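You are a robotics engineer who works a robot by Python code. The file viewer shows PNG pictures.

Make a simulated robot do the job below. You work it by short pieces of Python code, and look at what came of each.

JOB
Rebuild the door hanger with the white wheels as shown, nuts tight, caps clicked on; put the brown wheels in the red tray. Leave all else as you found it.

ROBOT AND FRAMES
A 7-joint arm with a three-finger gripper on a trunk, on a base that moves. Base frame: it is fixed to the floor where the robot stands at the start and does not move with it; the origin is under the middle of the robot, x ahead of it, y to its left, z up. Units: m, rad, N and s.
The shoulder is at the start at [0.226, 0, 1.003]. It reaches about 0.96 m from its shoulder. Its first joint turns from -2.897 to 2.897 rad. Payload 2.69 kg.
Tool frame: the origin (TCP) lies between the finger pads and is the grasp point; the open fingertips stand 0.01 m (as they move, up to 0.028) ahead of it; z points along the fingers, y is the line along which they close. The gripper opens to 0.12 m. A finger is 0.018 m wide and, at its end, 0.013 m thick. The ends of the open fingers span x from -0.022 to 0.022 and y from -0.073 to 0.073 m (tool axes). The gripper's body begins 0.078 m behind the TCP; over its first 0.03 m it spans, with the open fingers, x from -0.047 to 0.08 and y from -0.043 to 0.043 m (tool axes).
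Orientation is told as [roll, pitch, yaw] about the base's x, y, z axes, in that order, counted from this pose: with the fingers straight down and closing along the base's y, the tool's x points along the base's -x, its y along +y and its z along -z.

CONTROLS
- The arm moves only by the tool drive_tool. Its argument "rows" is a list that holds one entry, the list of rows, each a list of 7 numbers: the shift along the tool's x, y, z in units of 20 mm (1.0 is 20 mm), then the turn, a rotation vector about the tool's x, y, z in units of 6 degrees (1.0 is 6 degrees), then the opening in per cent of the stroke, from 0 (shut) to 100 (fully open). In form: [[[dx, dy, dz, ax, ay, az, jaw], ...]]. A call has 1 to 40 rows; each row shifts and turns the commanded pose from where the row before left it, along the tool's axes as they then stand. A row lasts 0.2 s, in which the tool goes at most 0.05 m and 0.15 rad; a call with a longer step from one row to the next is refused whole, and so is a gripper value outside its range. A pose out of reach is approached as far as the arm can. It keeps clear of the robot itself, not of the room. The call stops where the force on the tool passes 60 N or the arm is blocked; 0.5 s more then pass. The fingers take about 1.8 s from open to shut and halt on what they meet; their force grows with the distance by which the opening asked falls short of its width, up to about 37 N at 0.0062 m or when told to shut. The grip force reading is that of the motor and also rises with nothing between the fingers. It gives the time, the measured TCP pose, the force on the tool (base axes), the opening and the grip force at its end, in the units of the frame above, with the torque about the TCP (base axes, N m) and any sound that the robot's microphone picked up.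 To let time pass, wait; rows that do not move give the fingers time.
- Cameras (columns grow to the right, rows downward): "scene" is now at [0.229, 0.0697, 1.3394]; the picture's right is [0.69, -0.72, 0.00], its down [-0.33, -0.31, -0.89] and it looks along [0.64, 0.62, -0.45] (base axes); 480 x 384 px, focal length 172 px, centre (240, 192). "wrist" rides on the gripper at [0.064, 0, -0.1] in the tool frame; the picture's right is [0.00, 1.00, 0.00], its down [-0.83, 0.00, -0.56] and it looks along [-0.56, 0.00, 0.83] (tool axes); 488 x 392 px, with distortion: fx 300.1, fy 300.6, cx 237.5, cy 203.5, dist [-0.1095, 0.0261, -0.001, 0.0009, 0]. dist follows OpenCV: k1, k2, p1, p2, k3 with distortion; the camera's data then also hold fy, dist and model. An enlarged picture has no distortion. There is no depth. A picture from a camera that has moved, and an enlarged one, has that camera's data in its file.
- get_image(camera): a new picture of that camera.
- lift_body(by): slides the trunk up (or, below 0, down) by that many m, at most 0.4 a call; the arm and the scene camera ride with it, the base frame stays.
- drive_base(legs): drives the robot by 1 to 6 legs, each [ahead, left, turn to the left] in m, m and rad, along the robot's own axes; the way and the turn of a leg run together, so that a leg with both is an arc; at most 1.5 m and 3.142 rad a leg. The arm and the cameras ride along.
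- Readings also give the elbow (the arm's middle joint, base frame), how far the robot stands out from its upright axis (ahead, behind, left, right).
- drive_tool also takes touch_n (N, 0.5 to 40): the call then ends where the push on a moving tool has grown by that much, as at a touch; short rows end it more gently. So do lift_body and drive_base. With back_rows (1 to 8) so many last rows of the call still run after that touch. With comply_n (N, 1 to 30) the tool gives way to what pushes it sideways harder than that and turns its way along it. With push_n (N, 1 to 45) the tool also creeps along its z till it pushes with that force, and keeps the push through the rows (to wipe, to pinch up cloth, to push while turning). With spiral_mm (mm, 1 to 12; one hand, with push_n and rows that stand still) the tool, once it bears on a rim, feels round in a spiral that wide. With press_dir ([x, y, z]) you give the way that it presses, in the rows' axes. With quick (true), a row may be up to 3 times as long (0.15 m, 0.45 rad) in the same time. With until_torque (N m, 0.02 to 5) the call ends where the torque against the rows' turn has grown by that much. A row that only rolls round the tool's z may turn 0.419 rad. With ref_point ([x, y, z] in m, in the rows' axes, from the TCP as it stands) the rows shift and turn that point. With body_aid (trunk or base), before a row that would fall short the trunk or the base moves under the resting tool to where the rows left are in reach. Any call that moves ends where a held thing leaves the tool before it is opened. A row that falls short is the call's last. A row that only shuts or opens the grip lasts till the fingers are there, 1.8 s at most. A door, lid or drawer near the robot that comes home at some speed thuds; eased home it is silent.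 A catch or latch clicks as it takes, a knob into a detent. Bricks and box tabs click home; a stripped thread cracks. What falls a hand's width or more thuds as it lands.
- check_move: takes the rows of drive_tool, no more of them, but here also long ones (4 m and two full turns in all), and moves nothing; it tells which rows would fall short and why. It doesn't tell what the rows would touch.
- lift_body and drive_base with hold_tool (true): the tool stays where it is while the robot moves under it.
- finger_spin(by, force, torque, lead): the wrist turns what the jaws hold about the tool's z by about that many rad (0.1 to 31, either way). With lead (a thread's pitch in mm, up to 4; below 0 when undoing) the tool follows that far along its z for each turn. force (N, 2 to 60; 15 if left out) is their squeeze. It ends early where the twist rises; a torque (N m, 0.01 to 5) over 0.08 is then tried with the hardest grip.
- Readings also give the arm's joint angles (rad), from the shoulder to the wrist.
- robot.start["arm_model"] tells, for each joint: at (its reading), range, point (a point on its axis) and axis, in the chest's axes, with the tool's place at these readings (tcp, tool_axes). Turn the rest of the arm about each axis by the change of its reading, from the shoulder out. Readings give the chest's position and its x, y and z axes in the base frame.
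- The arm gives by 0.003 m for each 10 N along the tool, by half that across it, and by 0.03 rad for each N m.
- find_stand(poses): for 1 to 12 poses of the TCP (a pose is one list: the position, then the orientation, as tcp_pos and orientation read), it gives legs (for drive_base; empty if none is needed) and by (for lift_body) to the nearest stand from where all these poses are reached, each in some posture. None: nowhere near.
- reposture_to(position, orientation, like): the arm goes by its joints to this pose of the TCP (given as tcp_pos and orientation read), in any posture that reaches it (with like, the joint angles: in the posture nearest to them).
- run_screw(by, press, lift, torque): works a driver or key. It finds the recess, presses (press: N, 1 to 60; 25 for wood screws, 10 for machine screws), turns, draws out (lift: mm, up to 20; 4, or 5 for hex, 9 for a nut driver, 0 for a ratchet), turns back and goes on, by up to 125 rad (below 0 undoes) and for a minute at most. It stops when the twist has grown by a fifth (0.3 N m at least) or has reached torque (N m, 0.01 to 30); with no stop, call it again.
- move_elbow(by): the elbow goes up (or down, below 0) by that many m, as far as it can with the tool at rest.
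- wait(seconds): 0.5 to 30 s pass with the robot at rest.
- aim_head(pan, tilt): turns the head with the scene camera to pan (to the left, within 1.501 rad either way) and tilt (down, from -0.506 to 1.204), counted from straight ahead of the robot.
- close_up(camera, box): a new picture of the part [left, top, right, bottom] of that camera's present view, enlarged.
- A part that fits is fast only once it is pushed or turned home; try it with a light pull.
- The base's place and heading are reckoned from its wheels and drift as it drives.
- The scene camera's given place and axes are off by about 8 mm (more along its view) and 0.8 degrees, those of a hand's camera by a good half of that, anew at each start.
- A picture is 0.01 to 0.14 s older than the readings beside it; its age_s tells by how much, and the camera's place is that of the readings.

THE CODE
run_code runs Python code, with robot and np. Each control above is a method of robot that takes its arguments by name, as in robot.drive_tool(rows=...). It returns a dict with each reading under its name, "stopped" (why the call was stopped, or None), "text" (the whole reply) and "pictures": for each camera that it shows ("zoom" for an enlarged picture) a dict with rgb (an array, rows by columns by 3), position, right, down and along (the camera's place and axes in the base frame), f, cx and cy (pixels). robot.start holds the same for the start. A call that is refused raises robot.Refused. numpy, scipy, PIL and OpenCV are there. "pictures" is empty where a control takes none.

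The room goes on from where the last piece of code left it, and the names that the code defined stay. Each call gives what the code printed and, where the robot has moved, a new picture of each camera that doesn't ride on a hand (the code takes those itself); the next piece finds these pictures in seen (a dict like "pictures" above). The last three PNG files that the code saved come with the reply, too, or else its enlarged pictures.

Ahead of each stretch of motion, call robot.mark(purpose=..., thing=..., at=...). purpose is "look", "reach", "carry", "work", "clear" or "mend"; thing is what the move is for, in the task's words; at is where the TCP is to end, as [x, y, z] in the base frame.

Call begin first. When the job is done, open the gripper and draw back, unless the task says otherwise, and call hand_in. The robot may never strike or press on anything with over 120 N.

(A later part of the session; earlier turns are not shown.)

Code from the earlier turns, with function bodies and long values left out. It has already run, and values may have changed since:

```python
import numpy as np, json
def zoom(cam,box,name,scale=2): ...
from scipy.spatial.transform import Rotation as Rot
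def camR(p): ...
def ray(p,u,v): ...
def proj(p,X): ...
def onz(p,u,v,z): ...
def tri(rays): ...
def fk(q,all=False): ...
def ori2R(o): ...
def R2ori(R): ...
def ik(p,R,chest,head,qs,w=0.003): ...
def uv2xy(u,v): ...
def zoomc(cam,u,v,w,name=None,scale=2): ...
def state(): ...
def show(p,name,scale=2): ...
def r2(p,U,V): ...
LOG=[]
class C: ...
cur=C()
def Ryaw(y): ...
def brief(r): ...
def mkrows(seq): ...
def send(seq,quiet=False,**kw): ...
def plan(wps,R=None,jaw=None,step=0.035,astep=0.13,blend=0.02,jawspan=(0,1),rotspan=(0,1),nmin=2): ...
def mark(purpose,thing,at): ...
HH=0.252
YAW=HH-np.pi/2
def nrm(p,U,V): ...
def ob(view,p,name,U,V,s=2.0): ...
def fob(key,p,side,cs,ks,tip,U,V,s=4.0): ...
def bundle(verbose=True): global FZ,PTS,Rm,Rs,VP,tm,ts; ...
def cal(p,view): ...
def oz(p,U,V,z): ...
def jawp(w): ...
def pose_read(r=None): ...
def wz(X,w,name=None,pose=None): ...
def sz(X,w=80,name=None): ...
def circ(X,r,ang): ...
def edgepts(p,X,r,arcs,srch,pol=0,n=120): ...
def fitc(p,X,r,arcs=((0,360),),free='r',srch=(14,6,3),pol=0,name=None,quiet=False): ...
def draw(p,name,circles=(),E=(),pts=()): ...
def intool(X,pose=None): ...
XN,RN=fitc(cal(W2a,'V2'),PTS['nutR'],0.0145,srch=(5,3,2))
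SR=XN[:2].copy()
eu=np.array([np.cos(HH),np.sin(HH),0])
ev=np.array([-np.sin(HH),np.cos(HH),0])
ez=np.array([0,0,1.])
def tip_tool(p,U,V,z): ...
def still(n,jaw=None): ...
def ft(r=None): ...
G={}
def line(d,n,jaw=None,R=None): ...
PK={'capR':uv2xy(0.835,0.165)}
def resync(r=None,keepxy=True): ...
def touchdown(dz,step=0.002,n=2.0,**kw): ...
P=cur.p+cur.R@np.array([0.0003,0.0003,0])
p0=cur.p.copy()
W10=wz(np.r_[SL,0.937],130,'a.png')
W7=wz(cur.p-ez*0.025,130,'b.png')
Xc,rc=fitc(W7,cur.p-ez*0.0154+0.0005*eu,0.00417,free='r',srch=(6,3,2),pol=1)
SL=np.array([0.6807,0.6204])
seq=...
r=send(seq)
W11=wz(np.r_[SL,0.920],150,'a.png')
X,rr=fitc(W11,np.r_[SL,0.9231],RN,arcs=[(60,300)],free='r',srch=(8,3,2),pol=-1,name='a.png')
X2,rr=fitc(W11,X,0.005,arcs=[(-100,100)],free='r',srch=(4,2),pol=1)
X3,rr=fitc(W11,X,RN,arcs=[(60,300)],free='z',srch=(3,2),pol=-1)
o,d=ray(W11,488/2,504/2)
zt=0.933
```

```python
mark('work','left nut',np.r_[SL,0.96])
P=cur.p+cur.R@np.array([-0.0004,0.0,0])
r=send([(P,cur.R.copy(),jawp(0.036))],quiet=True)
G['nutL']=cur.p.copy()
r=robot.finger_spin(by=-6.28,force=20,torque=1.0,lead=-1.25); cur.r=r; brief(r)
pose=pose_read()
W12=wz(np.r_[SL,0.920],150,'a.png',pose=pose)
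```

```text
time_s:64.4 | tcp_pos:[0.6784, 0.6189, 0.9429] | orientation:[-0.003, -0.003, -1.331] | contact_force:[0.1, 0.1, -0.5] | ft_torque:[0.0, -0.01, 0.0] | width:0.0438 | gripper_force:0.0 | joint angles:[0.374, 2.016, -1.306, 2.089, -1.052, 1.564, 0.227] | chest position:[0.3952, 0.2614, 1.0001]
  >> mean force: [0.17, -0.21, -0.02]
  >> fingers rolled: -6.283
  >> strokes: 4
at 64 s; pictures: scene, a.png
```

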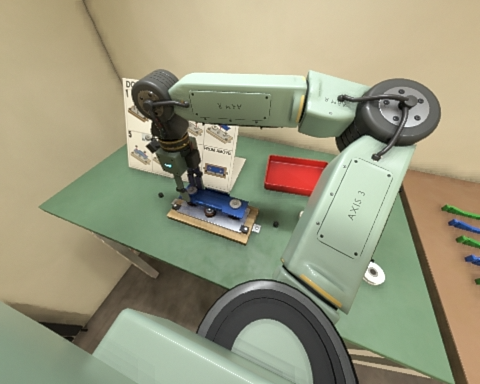

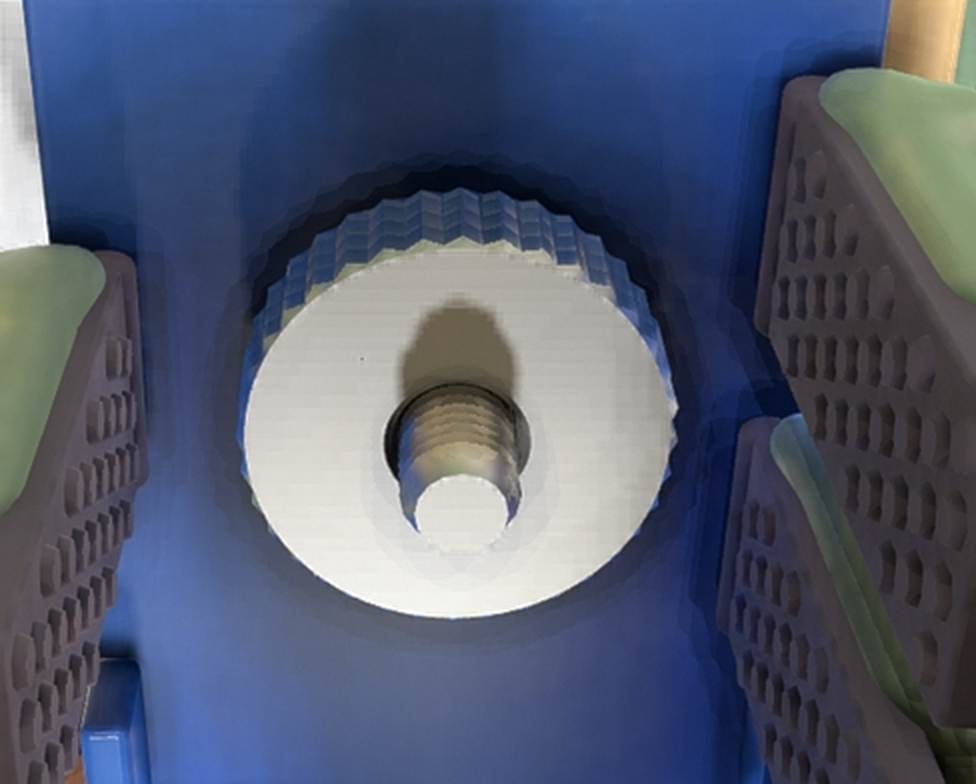

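```python
def nutstate(p,pose,zg,xy,name=None,tip=True):
    X3,rr=fitc(p,np.r_[xy,zg],RN,arcs=[(60,300)],free='z',srch=(16,8,3,2),pol=-1,name=name)
    d=intool(X3,pose); print('nut in tool',d*1000)
    return X3,d
def ray_axis(p,U,V,X):
    """height at which the pixel's ray passes the vertical through X"""
    o,d=ray(p,U/2,V/2); t=((X[:2]-o[:2])@d[:2])/(d[:2]@d[:2]); return (o+t*d)
X12,d=nutstate(W12,pose,0.9245,SL)
print('tip over nut now',(ray_axis(W12,462,514,X12)[2]-X12[2])*1000,'before',(ray_axis(W11,488,504,X3)[2]-X3[2])*1000)
print(time_left if 'time_left' in globals() else '')
```

```text
fit [678.98 618.72 924.76] dia 28.98 n 74 inl 74 med 0.012
nut in tool [-0.257   0.58   18.1354]
tip over nut now 8.811898356682835 before 10.04944072608005

at 64 s; pictures: none, as the robot has not moved
```

```python
SLc=np.array([0.6806,0.6199])
cur.R=Ryaw(YAW); cur.p=np.r_[SLc,0.9245]-cur.R@d; cur.jaw=jawp(0.0438); print(cur.p)
PROF=np.array([0.22,0.39,0.41,0.41,0.41,0.41,0.41,0.32,0.1616]); PROF*=np.pi/PROF.sum()
def roll(ang,dz=0.0,jaw=None,pre=None,**kw):
    """roll about the tool axis by ang, rising by dz; 'pre' sets the grip first"""
    seq=[]; j=cur.jaw
    if pre is not None: j=pre; seq.append((cur.p.copy(),cur.R.copy(),j))
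    if abs(abs(ang)-np.pi)<1e-6: f=np.cumsum(PROF)/np.pi
    else:
        n=max(2,int(np.ceil(abs(ang)/0.35))); f=np.arange(1,n+1)/n
    for a in f: seq.append((cur.p+ez*dz*a,cur.R@Rot.from_rotvec([0,0,ang*a]).as_matrix(),j))
    return send(seq,quiet=True,**kw)
def short(r): return f"t{r['time_s']} p{r['tcp_pos']} yaw{r['orientation'][2]} F{r['contact_force']} T{r['ft_torque']} w{r['width']} g{r['gripper_force']} q7 {r['joint angles'][6]} {r['stopped'] or ''} {[l for l in r['text'].split(chr(10)) if 'heard' in l or 'short' in l]}"
JG,JO=jawp(0.026),jawp(0.0355)
def strokes(n,sgn,verbose=True,fmax=14):
    for i in range(n):
        r=roll(sgn*np.pi,dz=-sgn*0.000625,pre=JG)
        if verbose: print(i,'turn',short(r))
        if r['stopped'] or np.linalg.norm(r['contact_force'])>fmax: print('HALT',short(r)); return False
        r=roll(-sgn*np.pi,pre=JO)
        if verbose: print(i,'back',short(r))
        if r['stopped'] or np.linalg.norm(r['contact_force'])>5: print('HALT',short(r)); return False
    return True
r=send([(cur.p+cur.R@np.array([-0.0002,0.0004,0]),cur.R.copy(),JO)],quiet=True)
try:
    strokes(4,-1)
except robot.Refused as e: print('refused',e)
W13=wz(np.r_[SLc,0.922],150)
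X13,d=nutstate(W13,None,0.927,SLc,'a.png')
```

```text
[0.68   0.62   0.9426]
0 turn t67.7 p[0.6792, 0.6205, 0.9429] yaw1.811 F[2.5, 2.9, -0.1] T[0.06, 0.03, -0.02] w0.0288 g13.6 q7 -2.815  []
0 back t70.3 p[0.6792, 0.6189, 0.9427] yaw-1.328 F[0.0, 0.1, 1.0] T[-0.02, -0.01, -0.01] w0.0353 g0.0 q7 0.253  []
1 turn t73.0 p[0.6802, 0.6224, 0.9435] yaw1.818 F[-0.1, 4.2, 0.3] T[0.11, -0.06, -0.05] w0.0293 g13.6 q7 -2.81  []
1 back t76.1 p[0.678, 0.6203, 0.9447] yaw-1.332 F[-0.3, 0.8, 0.8] T[0.01, -0.01, -0.03] w0.0353 g0.1 q7 0.272  []
2 turn t78.8 p[0.6802, 0.6209, 0.9445] yaw1.813 F[2.1, 4.9, 0.2] T[0.04, 0.02, -0.01] w0.0289 g12.6 q7 -2.815  []
2 back t81.9 p[0.68, 0.6197, 0.9457] yaw-1.335 F[0.3, 0.5, 0.5] T[-0.03, 0.04, 0.0] w0.0349 g0.2 q7 0.272  []
3 turn t84.6 p[0.6792, 0.6204, 0.9449] yaw1.812 F[2.6, 2.2, 0.4] T[0.05, 0.02, -0.06] w0.0289 g12.5 q7 -2.817  []
3 back t87.3 p[0.6792, 0.6196, 0.9464] yaw-1.335 F[-0.3, 0.4, -0.1] T[-0.04, -0.01, 0.04] w0.0353 g0.1 q7 0.269  []
fit [679.91 619.49 926.26] dia 28.98 n 72 inl 71 med 0.022
nut in tool [-0.28   -0.5892 18.8798]
at 87 s; pictures: scene, a.png
```

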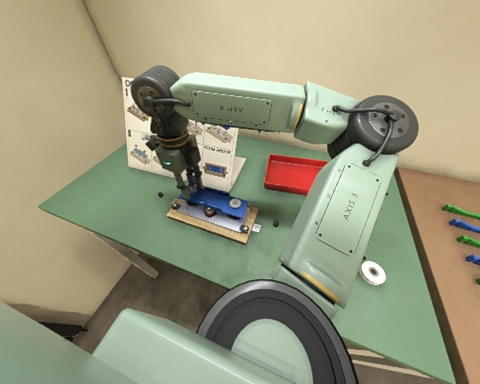

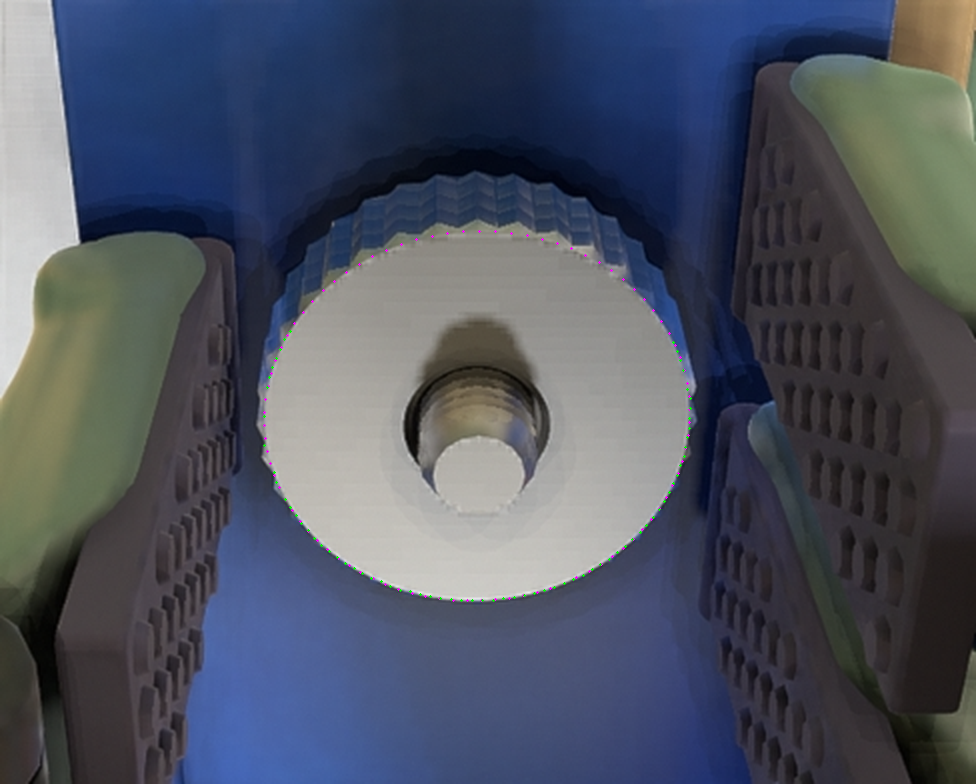

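```python
print('tip over nut',(ray_axis(W13,479,475,X13)[2]-X13[2])*1000)
cur.R=Ryaw(-1.331)
r=send([(cur.p-0.0002*eu+0.0001*ev-0.0004*ez,cur.R.copy(),JO)],quiet=True)
ok=strokes(12,-1,verbose=False); print(ok,short(cur.r))
W14=wz(np.r_[SLc,cur.p[2]-0.022],150)
X14,d=nutstate(W14,None,cur.p[2]-0.0185,SLc,'a.png')
S14=sz(np.r_[SLc,0.925],60,'b.png')
```

```text
tip over nut 6.229139862725552
True t152.9 p[0.6801, 0.6194, 0.9542] yaw-1.331 F[-0.6, 0.1, 0.4] T[0.01, 0.02, 0.01] w0.035 g0.1 q7 0.26  []
fit [680.01 623.7  938.82] dia 28.98 n 18 inl 12 med 0.066
nut in tool [ 3.6822  0.7147 13.4146]
at 153 s; pictures: scene, a.png, b.png
```

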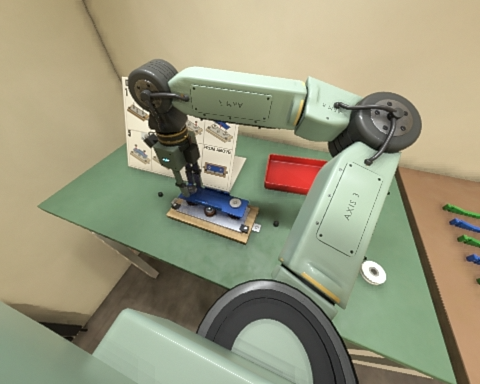

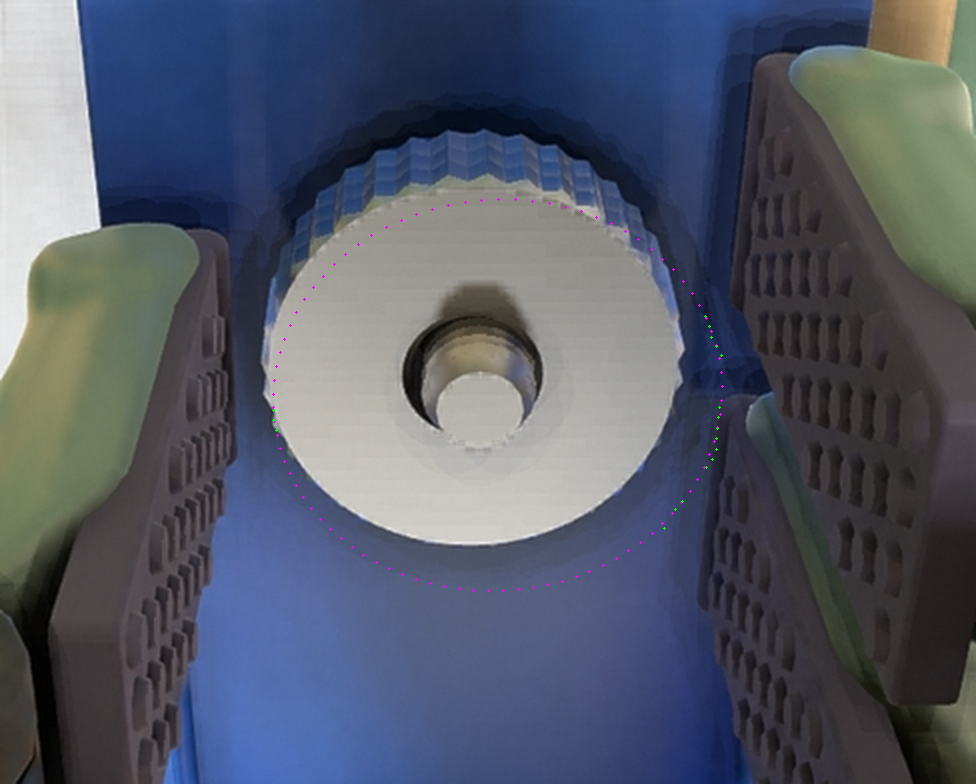

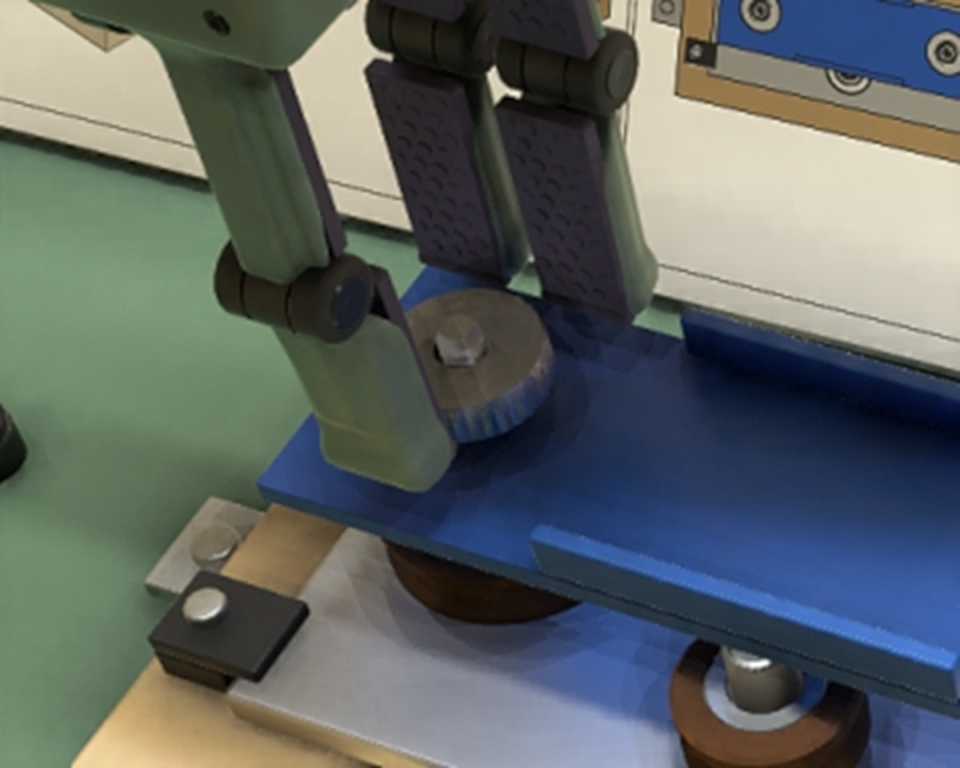

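```python
X14,d=nutstate(W14,None,0.9285,SLc,'a.png')
Xs=np.r_[SLc,0]
for z in (0.932,0.933,0.934): print(z,intool(oz(W14,480,411,z))*1000)
print('tip over nut',(ray_axis(W14,480,411,X14)[2]-X14[2])*1000)
Wt=wz(np.r_[SLc,0.928],81,'b.png')
```

```text
fit [679.71 619.9  927.77] dia 28.98 n 70 inl 55 med 0.044
nut in tool [ 0.0636 -0.4829 24.4671]
0.932 [-0.4779 -0.092  20.2354]
0.933 [ 0.0947 -0.1375 19.2354]
0.934 [ 0.6673 -0.183  18.2354]
tip over nut 5.225462566067374
at 153 s; pictures: a.png, b.png
```

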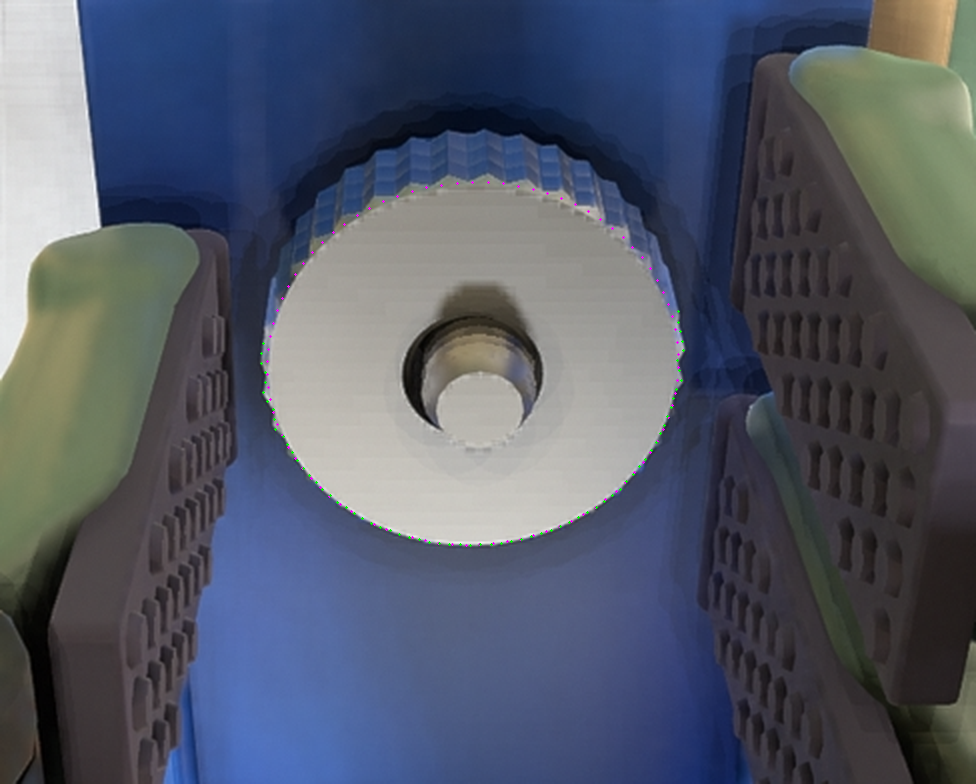

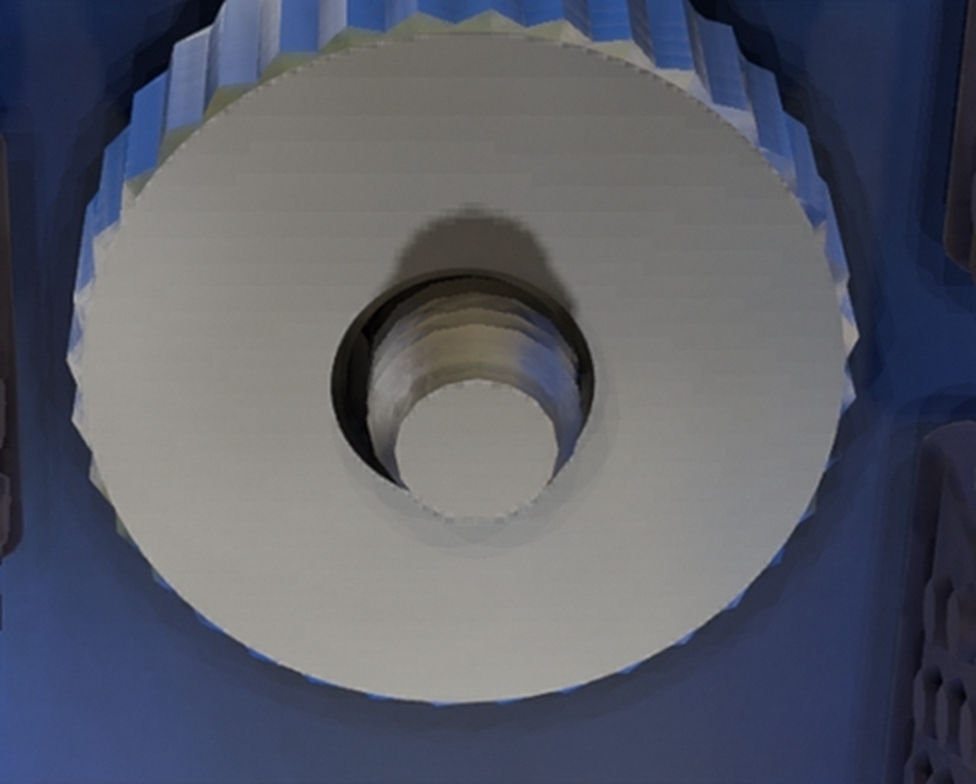

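```python
mark('carry','left nut',np.r_[SLc,0.975])
P=cur.p-0.006*ez-0.0004*eu
r=send([(cur.p-0.003*ez-0.0002*eu,cur.R.copy(),JO),(P,cur.R.copy(),JO),(P,cur.R.copy(),JO),(P,cur.R.copy(),jawp(0.024))],quiet=True); print(short(r))
G['nutL_off']=cur.p.copy()
p0=cur.p.copy()
r=send([(p0+ez*z,cur.R.copy(),cur.jaw) for z in np.cumsum([0.002]*2+[0.005]*5)],touch_n=8)
W15=wz(cur.p-ez*0.022,150)
X15,d=nutstate(W15,None,cur.p[2]-0.0185,cur.p[:2],'a.png')
```

```text
t154.6 p[0.6792, 0.6194, 0.948] yaw-1.329 F[0.0, -0.6, -0.2] T[-0.01, 0.01, -0.02] w0.0291 g21.7 q7 0.262  []
cmd [0.6798 0.6199 0.9752] [ 0.     0.    -1.331]
time_s:156.4 | tcp_pos:[0.6792, 0.6195, 0.9769] | orientation:[-0.007, 0.002, -1.329] | contact_force:[0.1, 0.4, -0.7] | ft_torque:[0.0, -0.03, 0.01] | width:0.0291 | gripper_force:21.5 | joint angles:[0.347, 1.969, -1.201, 2.035, -1.042, 1.695, 0.248] | chest position:[0.3954, 0.2599, 0.9984]
  >> joints allow a turn about the tool's z of: [2.793, -3.316]
fit [680.32 620.   955.79] dia 28.98 n 73 inl 67 med 0.022
nut in tool [ 0.0172  0.5305 19.448 ]
at 156 s; pictures: scene, a.png
```

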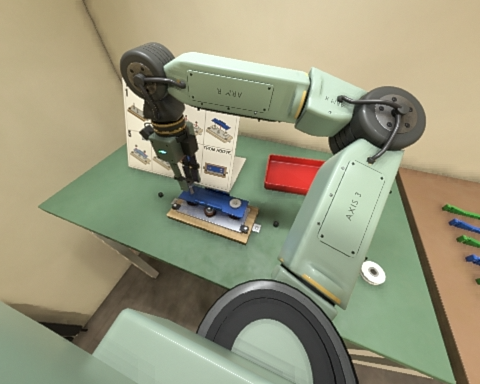

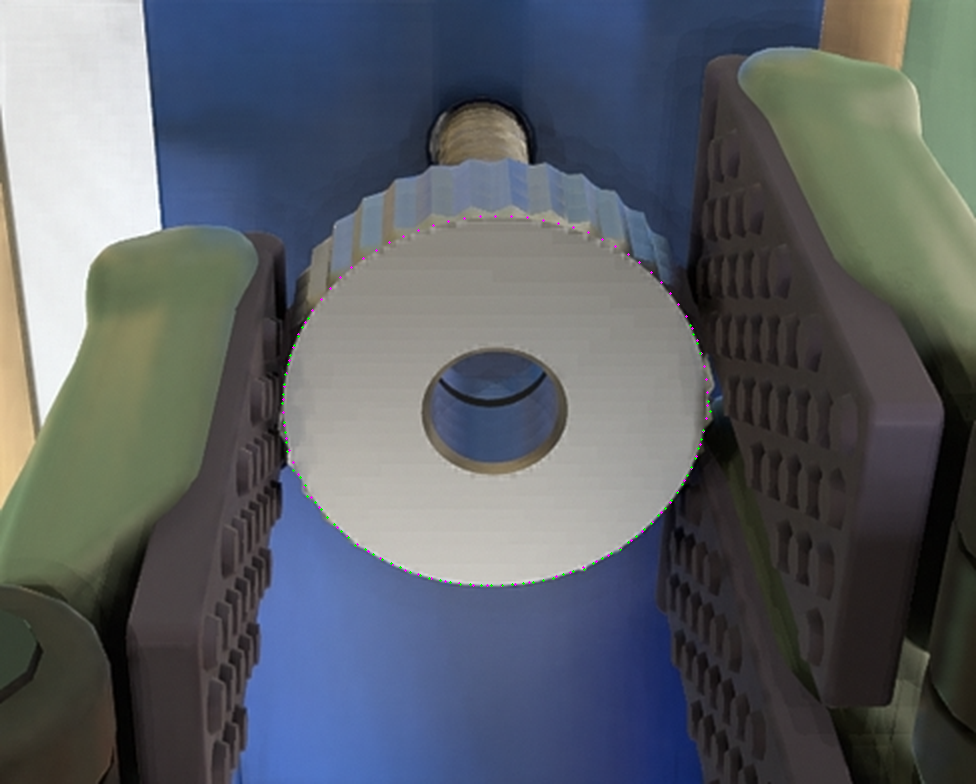

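```python
def offs(L):
    E=[]
    for e in L:
        P,R=pose_read(e['r']); E.append(np.r_[(P-e['cmd'])*1000,Rot.from_matrix(R@e['R'].T).as_rotvec()*1000])
    return np.array(E)
i0=[i for i,e in enumerate(LOG) if e['r']['time_s']>60][0]
pre=[e for e in LOG[:i0] if not e['r']['stopped']]
print('before',offs(pre).mean(0),offs(pre).std(0))
home=[e for e in LOG[i0+10:] if e['r']['orientation'][2]<0]
print('after',offs(home).mean(0),offs(home).std(0))
away=[e for e in LOG[i0+10:] if e['r']['orientation'][2]>0]
print('turned',offs(away).mean(0),offs(away).std(0),np.mean([e['r']['contact_force'] for e in away],0))
print(np.array([e['r']['chest position'] for e in LOG])[::4])
```

```text
before [-0.8157 -0.2624 -0.1571 -0.748  -1.9634  0.4403] [0.925  0.4852 0.4953 1.1758 1.687  1.0425]
after [-0.2661  0.0213  1.3111 -2.4513  4.3295 -2.1458] [0.471  0.6316 0.6558 1.8944 1.8364 2.5892]
turned [-0.2012  0.3344  0.6771 -0.74    1.9646  2.9058] [0.6409 0.5866 0.5972 2.591  2.2831 2.4682] [ 1.8667  2.3417 -0.0167]
[[0.3955 0.2613 1.0024]
 [0.3955 0.2613 1.0022]
 [0.3944 0.261  1.0006]
 [0.3944 0.2609 1.0006]
 [0.3953 0.2614 0.9999]
 [0.3947 0.2612 1.0021]
 [0.3951 0.2606 0.999 ]
 [0.3949 0.2619 0.9977]
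 [0.3948 0.261  0.9965]
 [0.3944 0.261  0.9969]
 [0.3946 0.2598 0.9966]
 [0.396  0.2617 0.9987]
 [0.3942 0.2609 0.9985]]
at 156 s; pictures: none, as the robot has not moved
```

```python
cur.R=Rot.from_rotvec([-0.002,0.005,-0.002]).as_matrix()@cur.R; cur.p=cur.p+[0,0,0.0012]
RY=Ryaw(YAW)
PK['nutL']=uv2xy(0.752,0.55)
mark('carry','left nut',np.r_[PK['nutL'],0.878])
r=send(plan([np.r_[PK['nutL'],0.975],np.r_[PK['nutL'],0.883]],R=RY,blend=0.05),quiet=True); print(short(r))
r=touchdown(0.010,step=0.0015)
G['nutL_park']=cur.p.copy()
assert r['stopped']
mark('clear','left nut',np.r_[PK['nutL'],0.92])
r=send(still(1,jawp(0.040)),quiet=True)
W7=wz(cur.p-ez*0.022,150)
X,d=nutstate(W7,None,cur.p[2]-0.0194,cur.p[:2],'b.png')
SR=np.array([0.7145,0.4885])
mark('reach','right nut',np.r_[SR,0.941])
seq=plan([np.r_[PK['nutL'],0.98],np.r_[SR-0.0003*eu[:2],0.98],np.r_[SR-0.0003*eu[:2],0.9415]],blend=0.03,step=0.035)
r=send(seq)
W11=wz(np.r_[SR,0.920],150)
X,d=nutstate(W11,None,0.9231,SR,'a.png')
```

```text
t158.7 p[0.5796, 0.7296, 0.8814] yaw-1.32 F[0.1, -0.5, -0.6] T[0.03, -0.03, -0.02] w0.0291 g21.8 q7 0.485  []
cmd [0.5802 0.7289 0.873 ] [ 0.      0.     -1.3188]
time_s:159.9 | tcp_pos:[0.5801, 0.7277, 0.8807] | orientation:[0.005, -0.003, -1.322] | contact_force:[0.5, -0.6, 0.0] | ft_torque:[0.0, -0.03, -0.01] | width:0.0291 | gripper_force:21.6 | joint angles:[-0.099, 1.904, -1.482, 1.936, -1.229, 1.538, 0.487] | chest position:[0.3953, 0.2602, 0.9981]
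  >> joints allow a turn about the tool's z of: [2.618, -3.491]
  >> stopped in row 4: the force on the tool changed by as much as was asked; the commanded pose now lies on the row's line, as far along as the tool got
  STOPPED: stopped in row 4: the force on the tool changed by as much as was asked; the commanded pose now lies on the row's line, as far along as the tool got
fit [580.85 728.86 860.93] dia 28.98 n 75 inl 70 med 0.028
nut in tool [-0.2061  0.579  19.7652]
cmd [0.7142 0.4884 0.9415] [ 0.      0.     -1.3188]
time_s:163.7 | tcp_pos:[0.7137, 0.4879, 0.9422] | orientation:[0.002, -0.006, -1.311] | contact_force:[0.2, 0.4, -0.6] | ft_torque:[0.05, -0.01, -0.02] | width:0.0401 | gripper_force:0.0 | joint angles:[0.78, 1.847, -1.093, 2.327, -1.042, 1.71, 0.084] | chest position:[0.3954, 0.2603, 0.9979]
  >> joints allow a turn about the tool's z of: [2.967, -3.142]
fit [713.92 488.37 923.85] dia 28.98 n 73 inl 64 med 0.056
nut in tool [ 0.0217 -0.2887 17.6478]
at 164 s; pictures: scene, b.png, a.png
```

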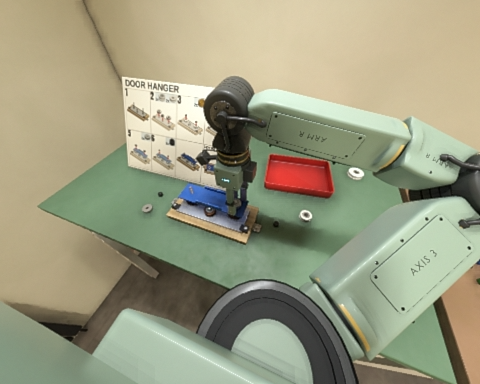

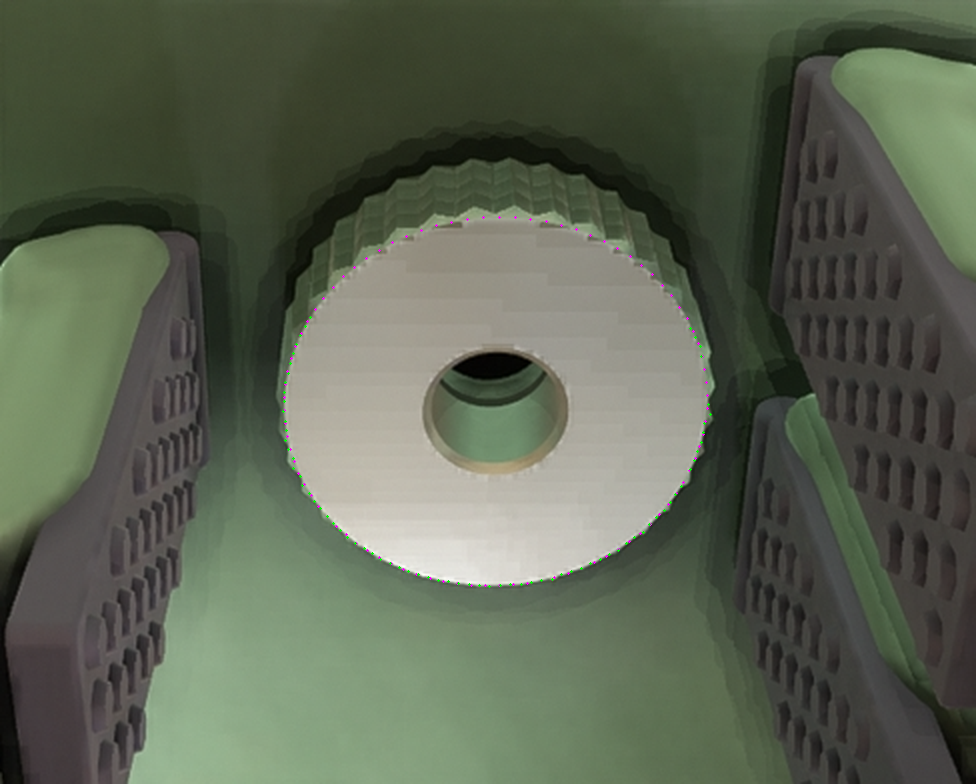

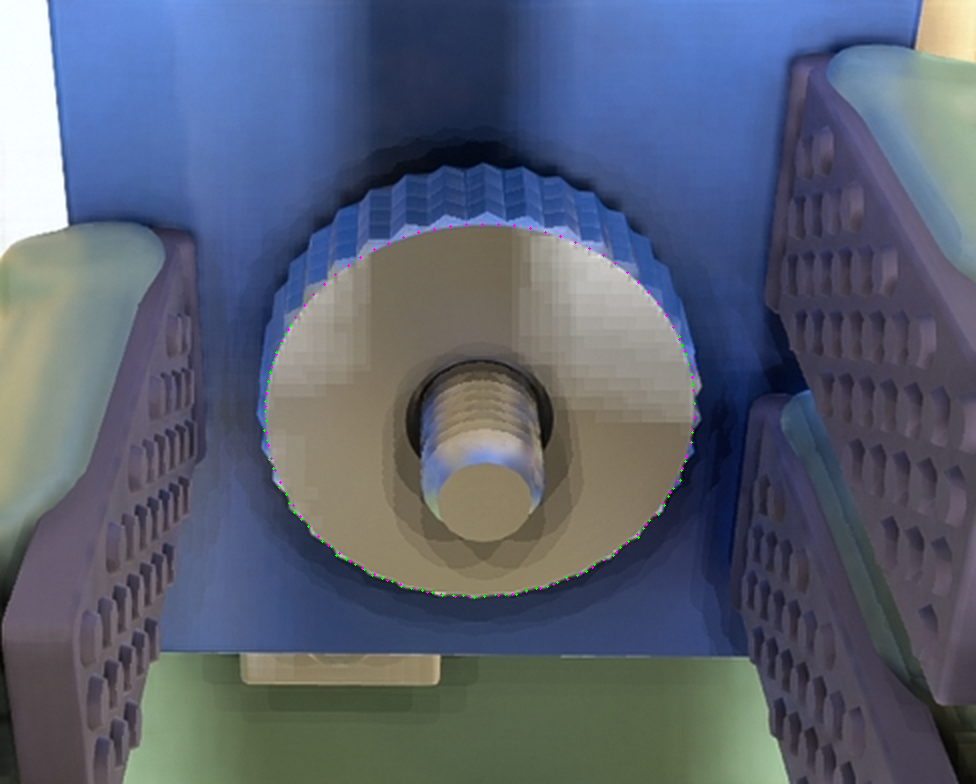

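```python
mark('work','right nut',np.r_[SR,0.947])
G['nutR']=cur.p.copy()
A=2.95; JO=jawp(0.034)
P=cur.p-0.0003*eu
seq=[(P,cur.R.copy(),jawp(0.034)),(P,cur.R.copy(),0)]
for a in np.cumsum([0.08,0.12,0.2,0.3,0.4,0.4,0.4,0.4,0.35,0.2,0.1]): seq.append((P+ez*0.00125*a/2/np.pi,cur.R@Rot.from_rotvec([0,0,-a]).as_matrix(),0))
r=send(seq,quiet=True); print(short(r))
def roll(ang,dz=0.0,pre=None,**kw):
    seq=[]; j=cur.jaw
    if pre is not None: j=pre; seq.append((cur.p.copy(),cur.R.copy(),j))
    if abs(ang)>2.5: f=np.cumsum(PROF)/np.pi
    else:
        n=max(2,int(np.ceil(abs(ang)/0.35))); f=np.arange(1,n+1)/n
    for a in f: seq.append((cur.p+ez*dz*a,cur.R@Rot.from_rotvec([0,0,ang*a]).as_matrix(),j))
    return send(seq,quiet=True,**kw)
def strokes(n,sgn,A,fmax=14,last_back=True):
    for i in range(n):
        r=roll(sgn*A,dz=-sgn*0.00125*A/2/np.pi,pre=JG); print(i,'turn',short(r))
        if r['stopped'] or np.linalg.norm(r['contact_force'])>fmax: print('HALT'); return False
        if i==n-1 and not last_back: break
        r=roll(-sgn*A,pre=JO)
        if r['stopped'] or np.linalg.norm(r['contact_force'])>5: print('HALT',short(r)); return False
    return True
r=roll(A,pre=JO); print(short(r))
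ok=strokes(3,-1,A)
W13=wz(np.r_[SR,0.922],150)
X13,d=nutstate(W13,None,0.926,SR,'a.png')
```

```text
t167.4 p[0.7145, 0.4883, 0.9418] yaw1.637 F[3.5, 2.1, 0.1] T[-0.01, 0.03, -0.03] w0.0288 g36.4 q7 -2.801  []
t170.0 p[0.7136, 0.4874, 0.942] yaw-1.321 F[0.1, 0.3, 0.2] T[0.0, -0.02, -0.01] w0.0337 g0.0 q7 0.047  []
0 turn t172.7 p[0.7142, 0.4889, 0.9432] yaw1.631 F[-0.8, 0.6, 0.5] T[0.01, 0.04, 0.02] w0.0287 g10.7 q7 -2.805  []
1 turn t177.9 p[0.714, 0.4885, 0.9435] yaw1.633 F[2.4, 2.0, 0.7] T[0.01, 0.05, -0.05] w0.0288 g13.1 q7 -2.813  []
2 turn t183.2 p[0.7144, 0.4893, 0.9431] yaw1.642 F[2.1, 1.2, -2.4] T[0.06, -0.06, 0.01] w0.0288 g13.0 q7 -2.801  []
fit [713.83 489.96 928.83] dia 28.98 n 68 inl 47 med 0.077
nut in tool [ 1.5773  0.3175 15.0145]
at 186 s; pictures: scene, a.png
```

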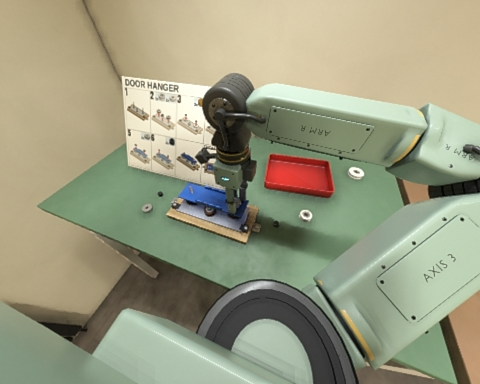

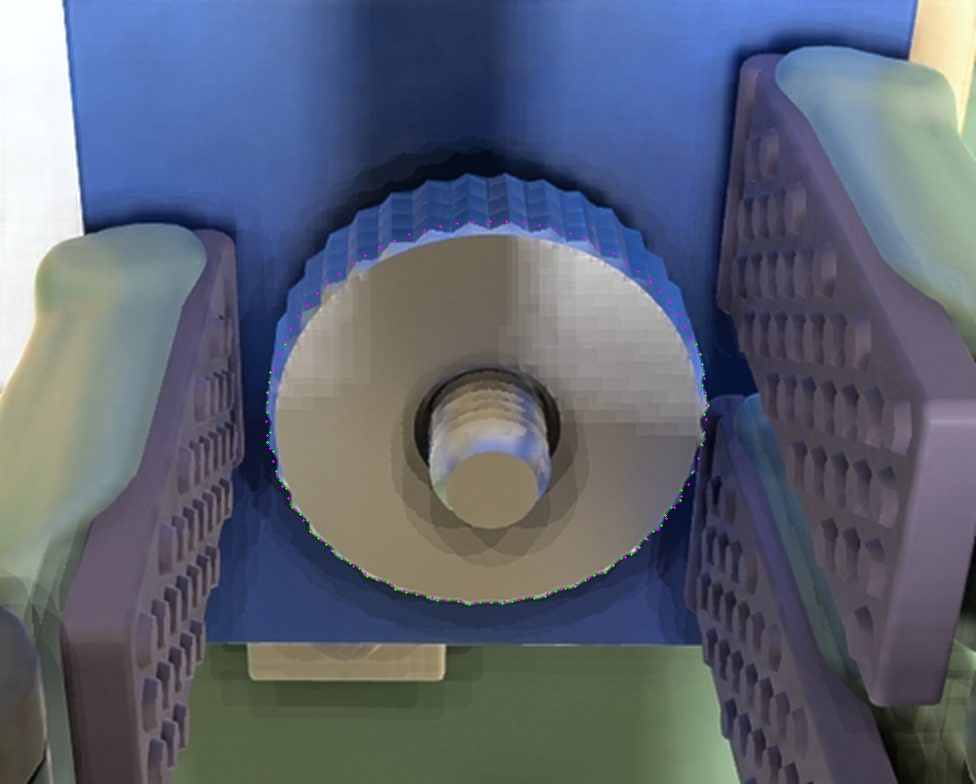

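```python
ok=strokes(5,-1,A,last_back=False)
assert ok
G['nutR_off']=cur.p.copy()
mark('carry','right nut',np.r_[SR,0.975])
p0=cur.p.copy()
r=send([(p0+ez*z,cur.R.copy(),jawp(0.024)) for z in np.cumsum([0.002]*2+[0.005]*5)],touch_n=6)
W15=wz(cur.p-ez*0.022,150,'a.png')
```

```text
0 turn t188.5 p[0.7149, 0.4889, 0.9442] yaw1.632 F[0.0, 0.0, 0.6] T[0.04, 0.07, 0.0] w0.0286 g13.3 q7 -2.8  []
1 turn t193.9 p[0.7151, 0.4906, 0.945] yaw1.633 F[0.8, 4.7, 1.5] T[0.09, 0.03, -0.03] w0.029 g12.2 q7 -2.812  []
2 turn t199.6 p[0.7137, 0.489, 0.9459] yaw1.637 F[2.8, 2.3, 0.4] T[0.06, 0.05, -0.04] w0.0287 g12.5 q7 -2.791  []
3 turn t204.9 p[0.7148, 0.4889, 0.9464] yaw1.64 F[1.0, 3.6, 0.2] T[0.11, -0.12, -0.02] w0.0294 g12.6 q7 -2.803  []
4 turn t210.8 p[0.7139, 0.4885, 0.9473] yaw1.636 F[-0.4, -0.1, -0.6] T[0.02, -0.03, 0.04] w0.0287 g12.8 q7 -2.806  []
cmd [0.7139 0.4884 0.9758] [0.     0.     1.6312]
time_s:212.6 | tcp_pos:[0.7134, 0.49, 0.9776] | orientation:[-0.004, 0.002, 1.636] | contact_force:[-0.2, -0.1, -0.9] | ft_torque:[-0.02, 0.01, -0.03] | width:0.0287 | gripper_force:21.3 | joint angles:[0.709, 1.789, -0.979, 2.267, -1.011, 1.857, -2.808] | chest position:[0.3945, 0.261, 0.997]
  >> joints allow a turn about the tool's z of: [5.934, -0.175]
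at 213 s; pictures: scene, a.png
```

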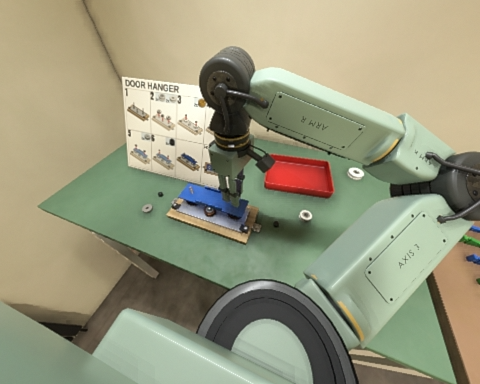

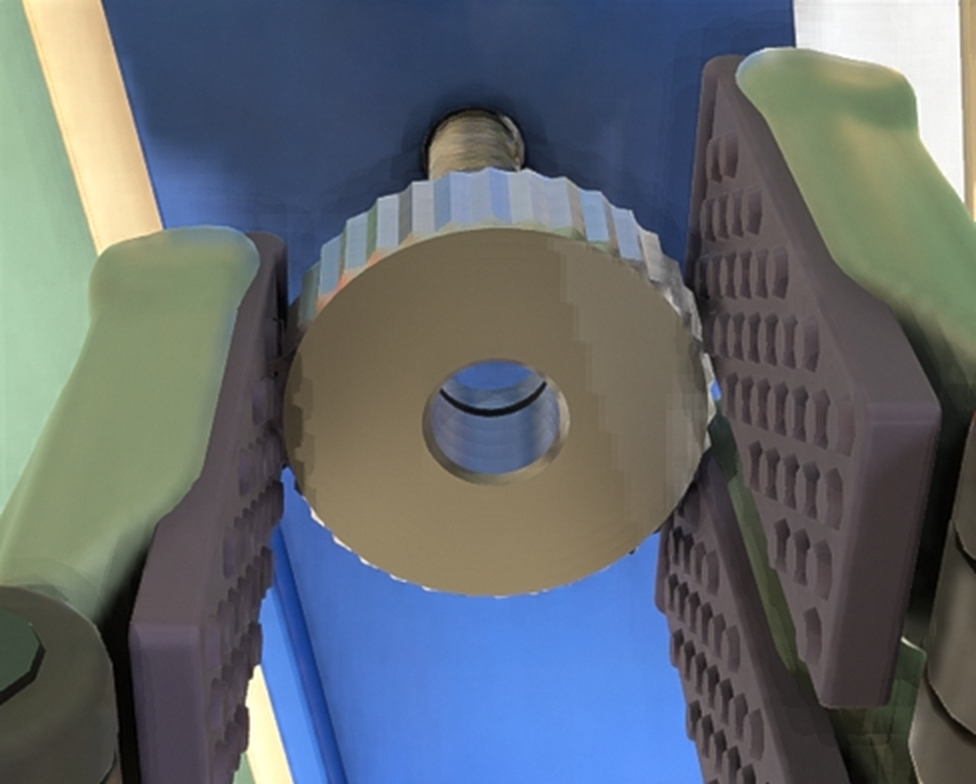

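```python
PK['nutR']=uv2xy(0.90,0.168)
mark('carry','right nut',np.r_[PK['nutR'],0.879])
seq=plan([np.r_[PK['nutR'],0.975],np.r_[PK['nutR'],0.884]],R=Ryaw(HH),blend=0.05,astep=0.145)
print(len(seq),robot.check_move(rows=[mkrows(seq)])['text'])
r=send(seq,quiet=True); print(short(r))
r=touchdown(0.010,step=0.0015)
G['nutR_park']=cur.p.copy()
assert r['stopped']
mark('clear','right nut',np.r_[PK['nutR'],0.92])
r=send(still(1,jawp(0.040)),quiet=True)
W7=wz(cur.p-ez*0.022,150,'b.png')
PC=(SR+SLc)/2
mark('reach','blue plate',np.r_[PC,0.9335])
seq=plan([np.r_[PK['nutR'],0.985],np.r_[PC,0.985],np.r_[PC,0.96]],R=RY,jaw=jawp(0.074),jawspan=(0.15,0.8),rotspan=(0.12,0.9),blend=0.035,astep=0.145)
print(len(seq),robot.check_move(rows=[mkrows(seq)])['text'])
r=send(seq)
W16=cal(robot.get_image(camera='wrist')['pictures']['wrist'],(cur.p.copy(),cur.R.copy())); show(W16,'a.png')
```

```text
12 every row is in reach
t215.3 p[0.8245, 0.3995, 0.8844] yaw0.256 F[0.0, -0.2, -1.0] T[-0.02, 0.01, -0.03] w0.0287 g21.4 q7 -1.953  []
cmd [0.8238 0.3995 0.874 ] [0.    0.    0.252]
time_s:217.0 | tcp_pos:[0.824, 0.4014, 0.8789] | orientation:[-0.003, 0.0, 0.258] | contact_force:[-0.9, -1.4, -0.1] | ft_torque:[0.01, -0.01, -0.03] | width:0.0287 | gripper_force:20.7 | joint angles:[1.115, 1.815, -1.321, 2.26, -1.227, 1.604, -1.953] | chest position:[0.3945, 0.2609, 0.9963]
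  >> joints allow a turn about the tool's z of: [1.92, -1.047]
  >> stopped in row 6: the force on the tool changed by as much as was asked; the commanded pose now lies on the row's line, as far along as the tool got
  STOPPED: stopped in row 6: the force on the tool changed by as much as was asked; the commanded pose now lies on the row's line, as far along as the tool got
16 every row is in reach
cmd [0.6976 0.5542 0.96  ] [ 0.      0.     -1.3188]
time_s:221.3 | tcp_pos:[0.6974, 0.5543, 0.9602] | orientation:[0.0, -0.002, -1.318] | contact_force:[-0.9, 0.8, 0.5] | ft_torque:[0.0, 0.0, 0.0] | width:0.0731 | gripper_force:0.0 | joint angles:[0.578, 1.946, -1.159, 2.203, -1.03, 1.656, 0.168] | chest position:[0.3956, 0.2603, 1.0021]
  >> joints allow a turn about the tool's z of: [2.967, -3.316]
at 221 s; pictures: scene, b.png, a.png
```

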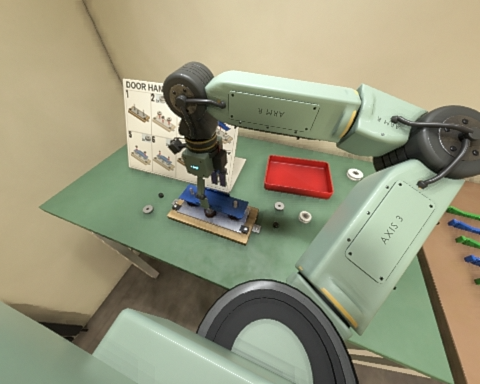

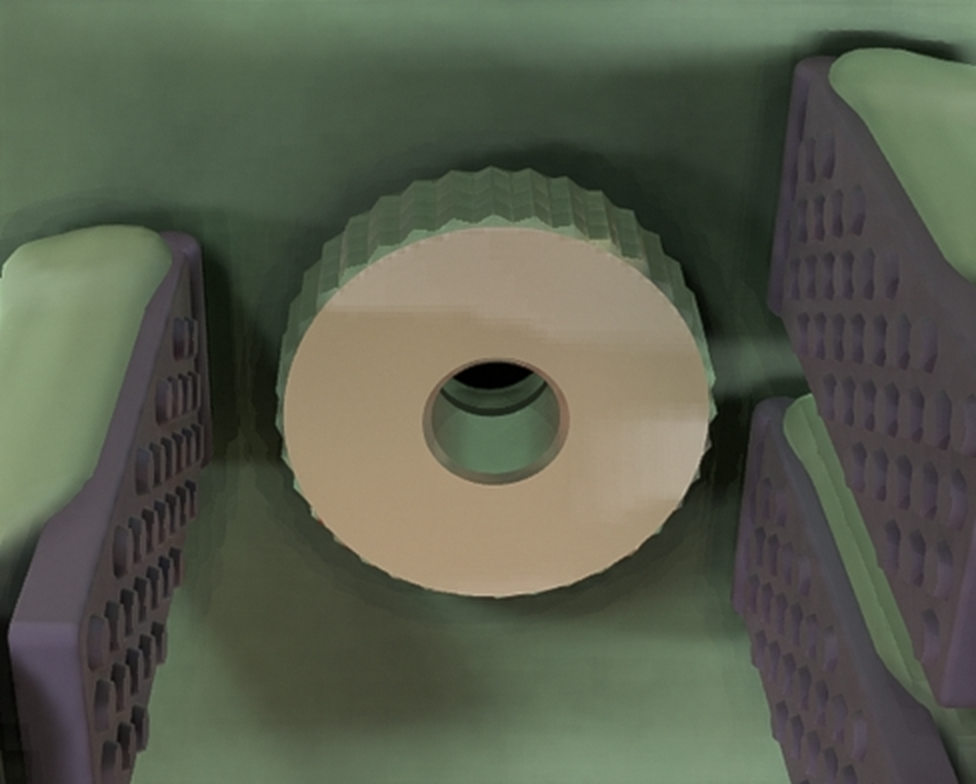

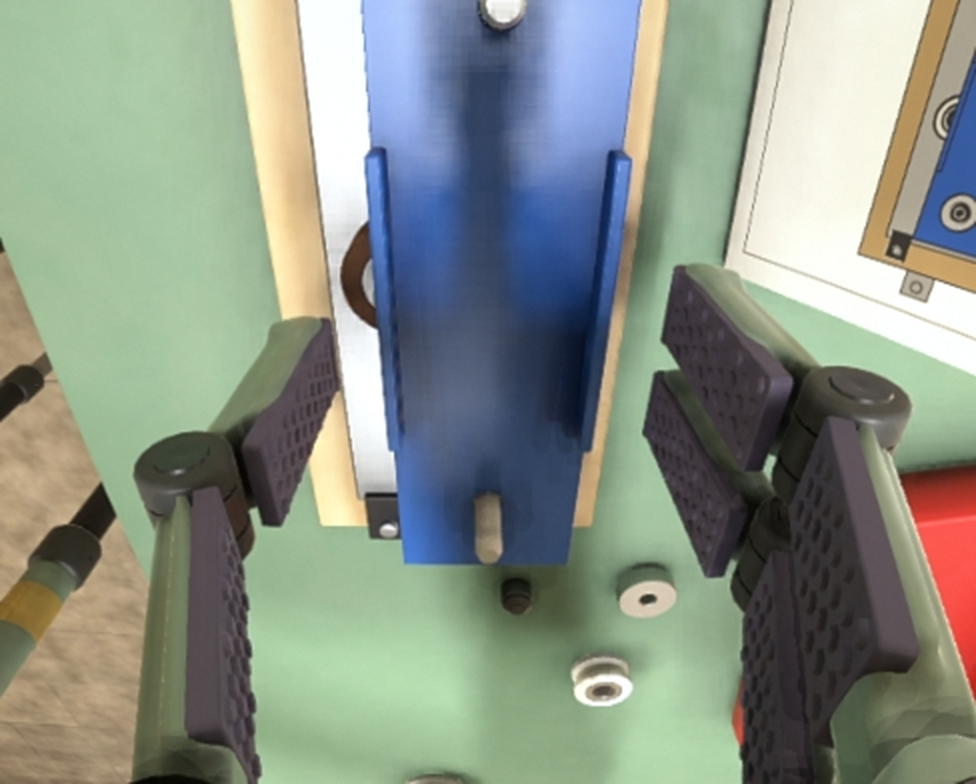

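```python
W17a=wz(np.r_[PC,0.921]+0.036*ev,170,'a.png')
W17b=wz(np.r_[PC,0.921]-0.055*ev,125,'b.png')
W17c=wz(np.r_[SLc,0.925],81,'c.png')
```

```text
at 221 s; pictures: a.png, b.png, c.png
```

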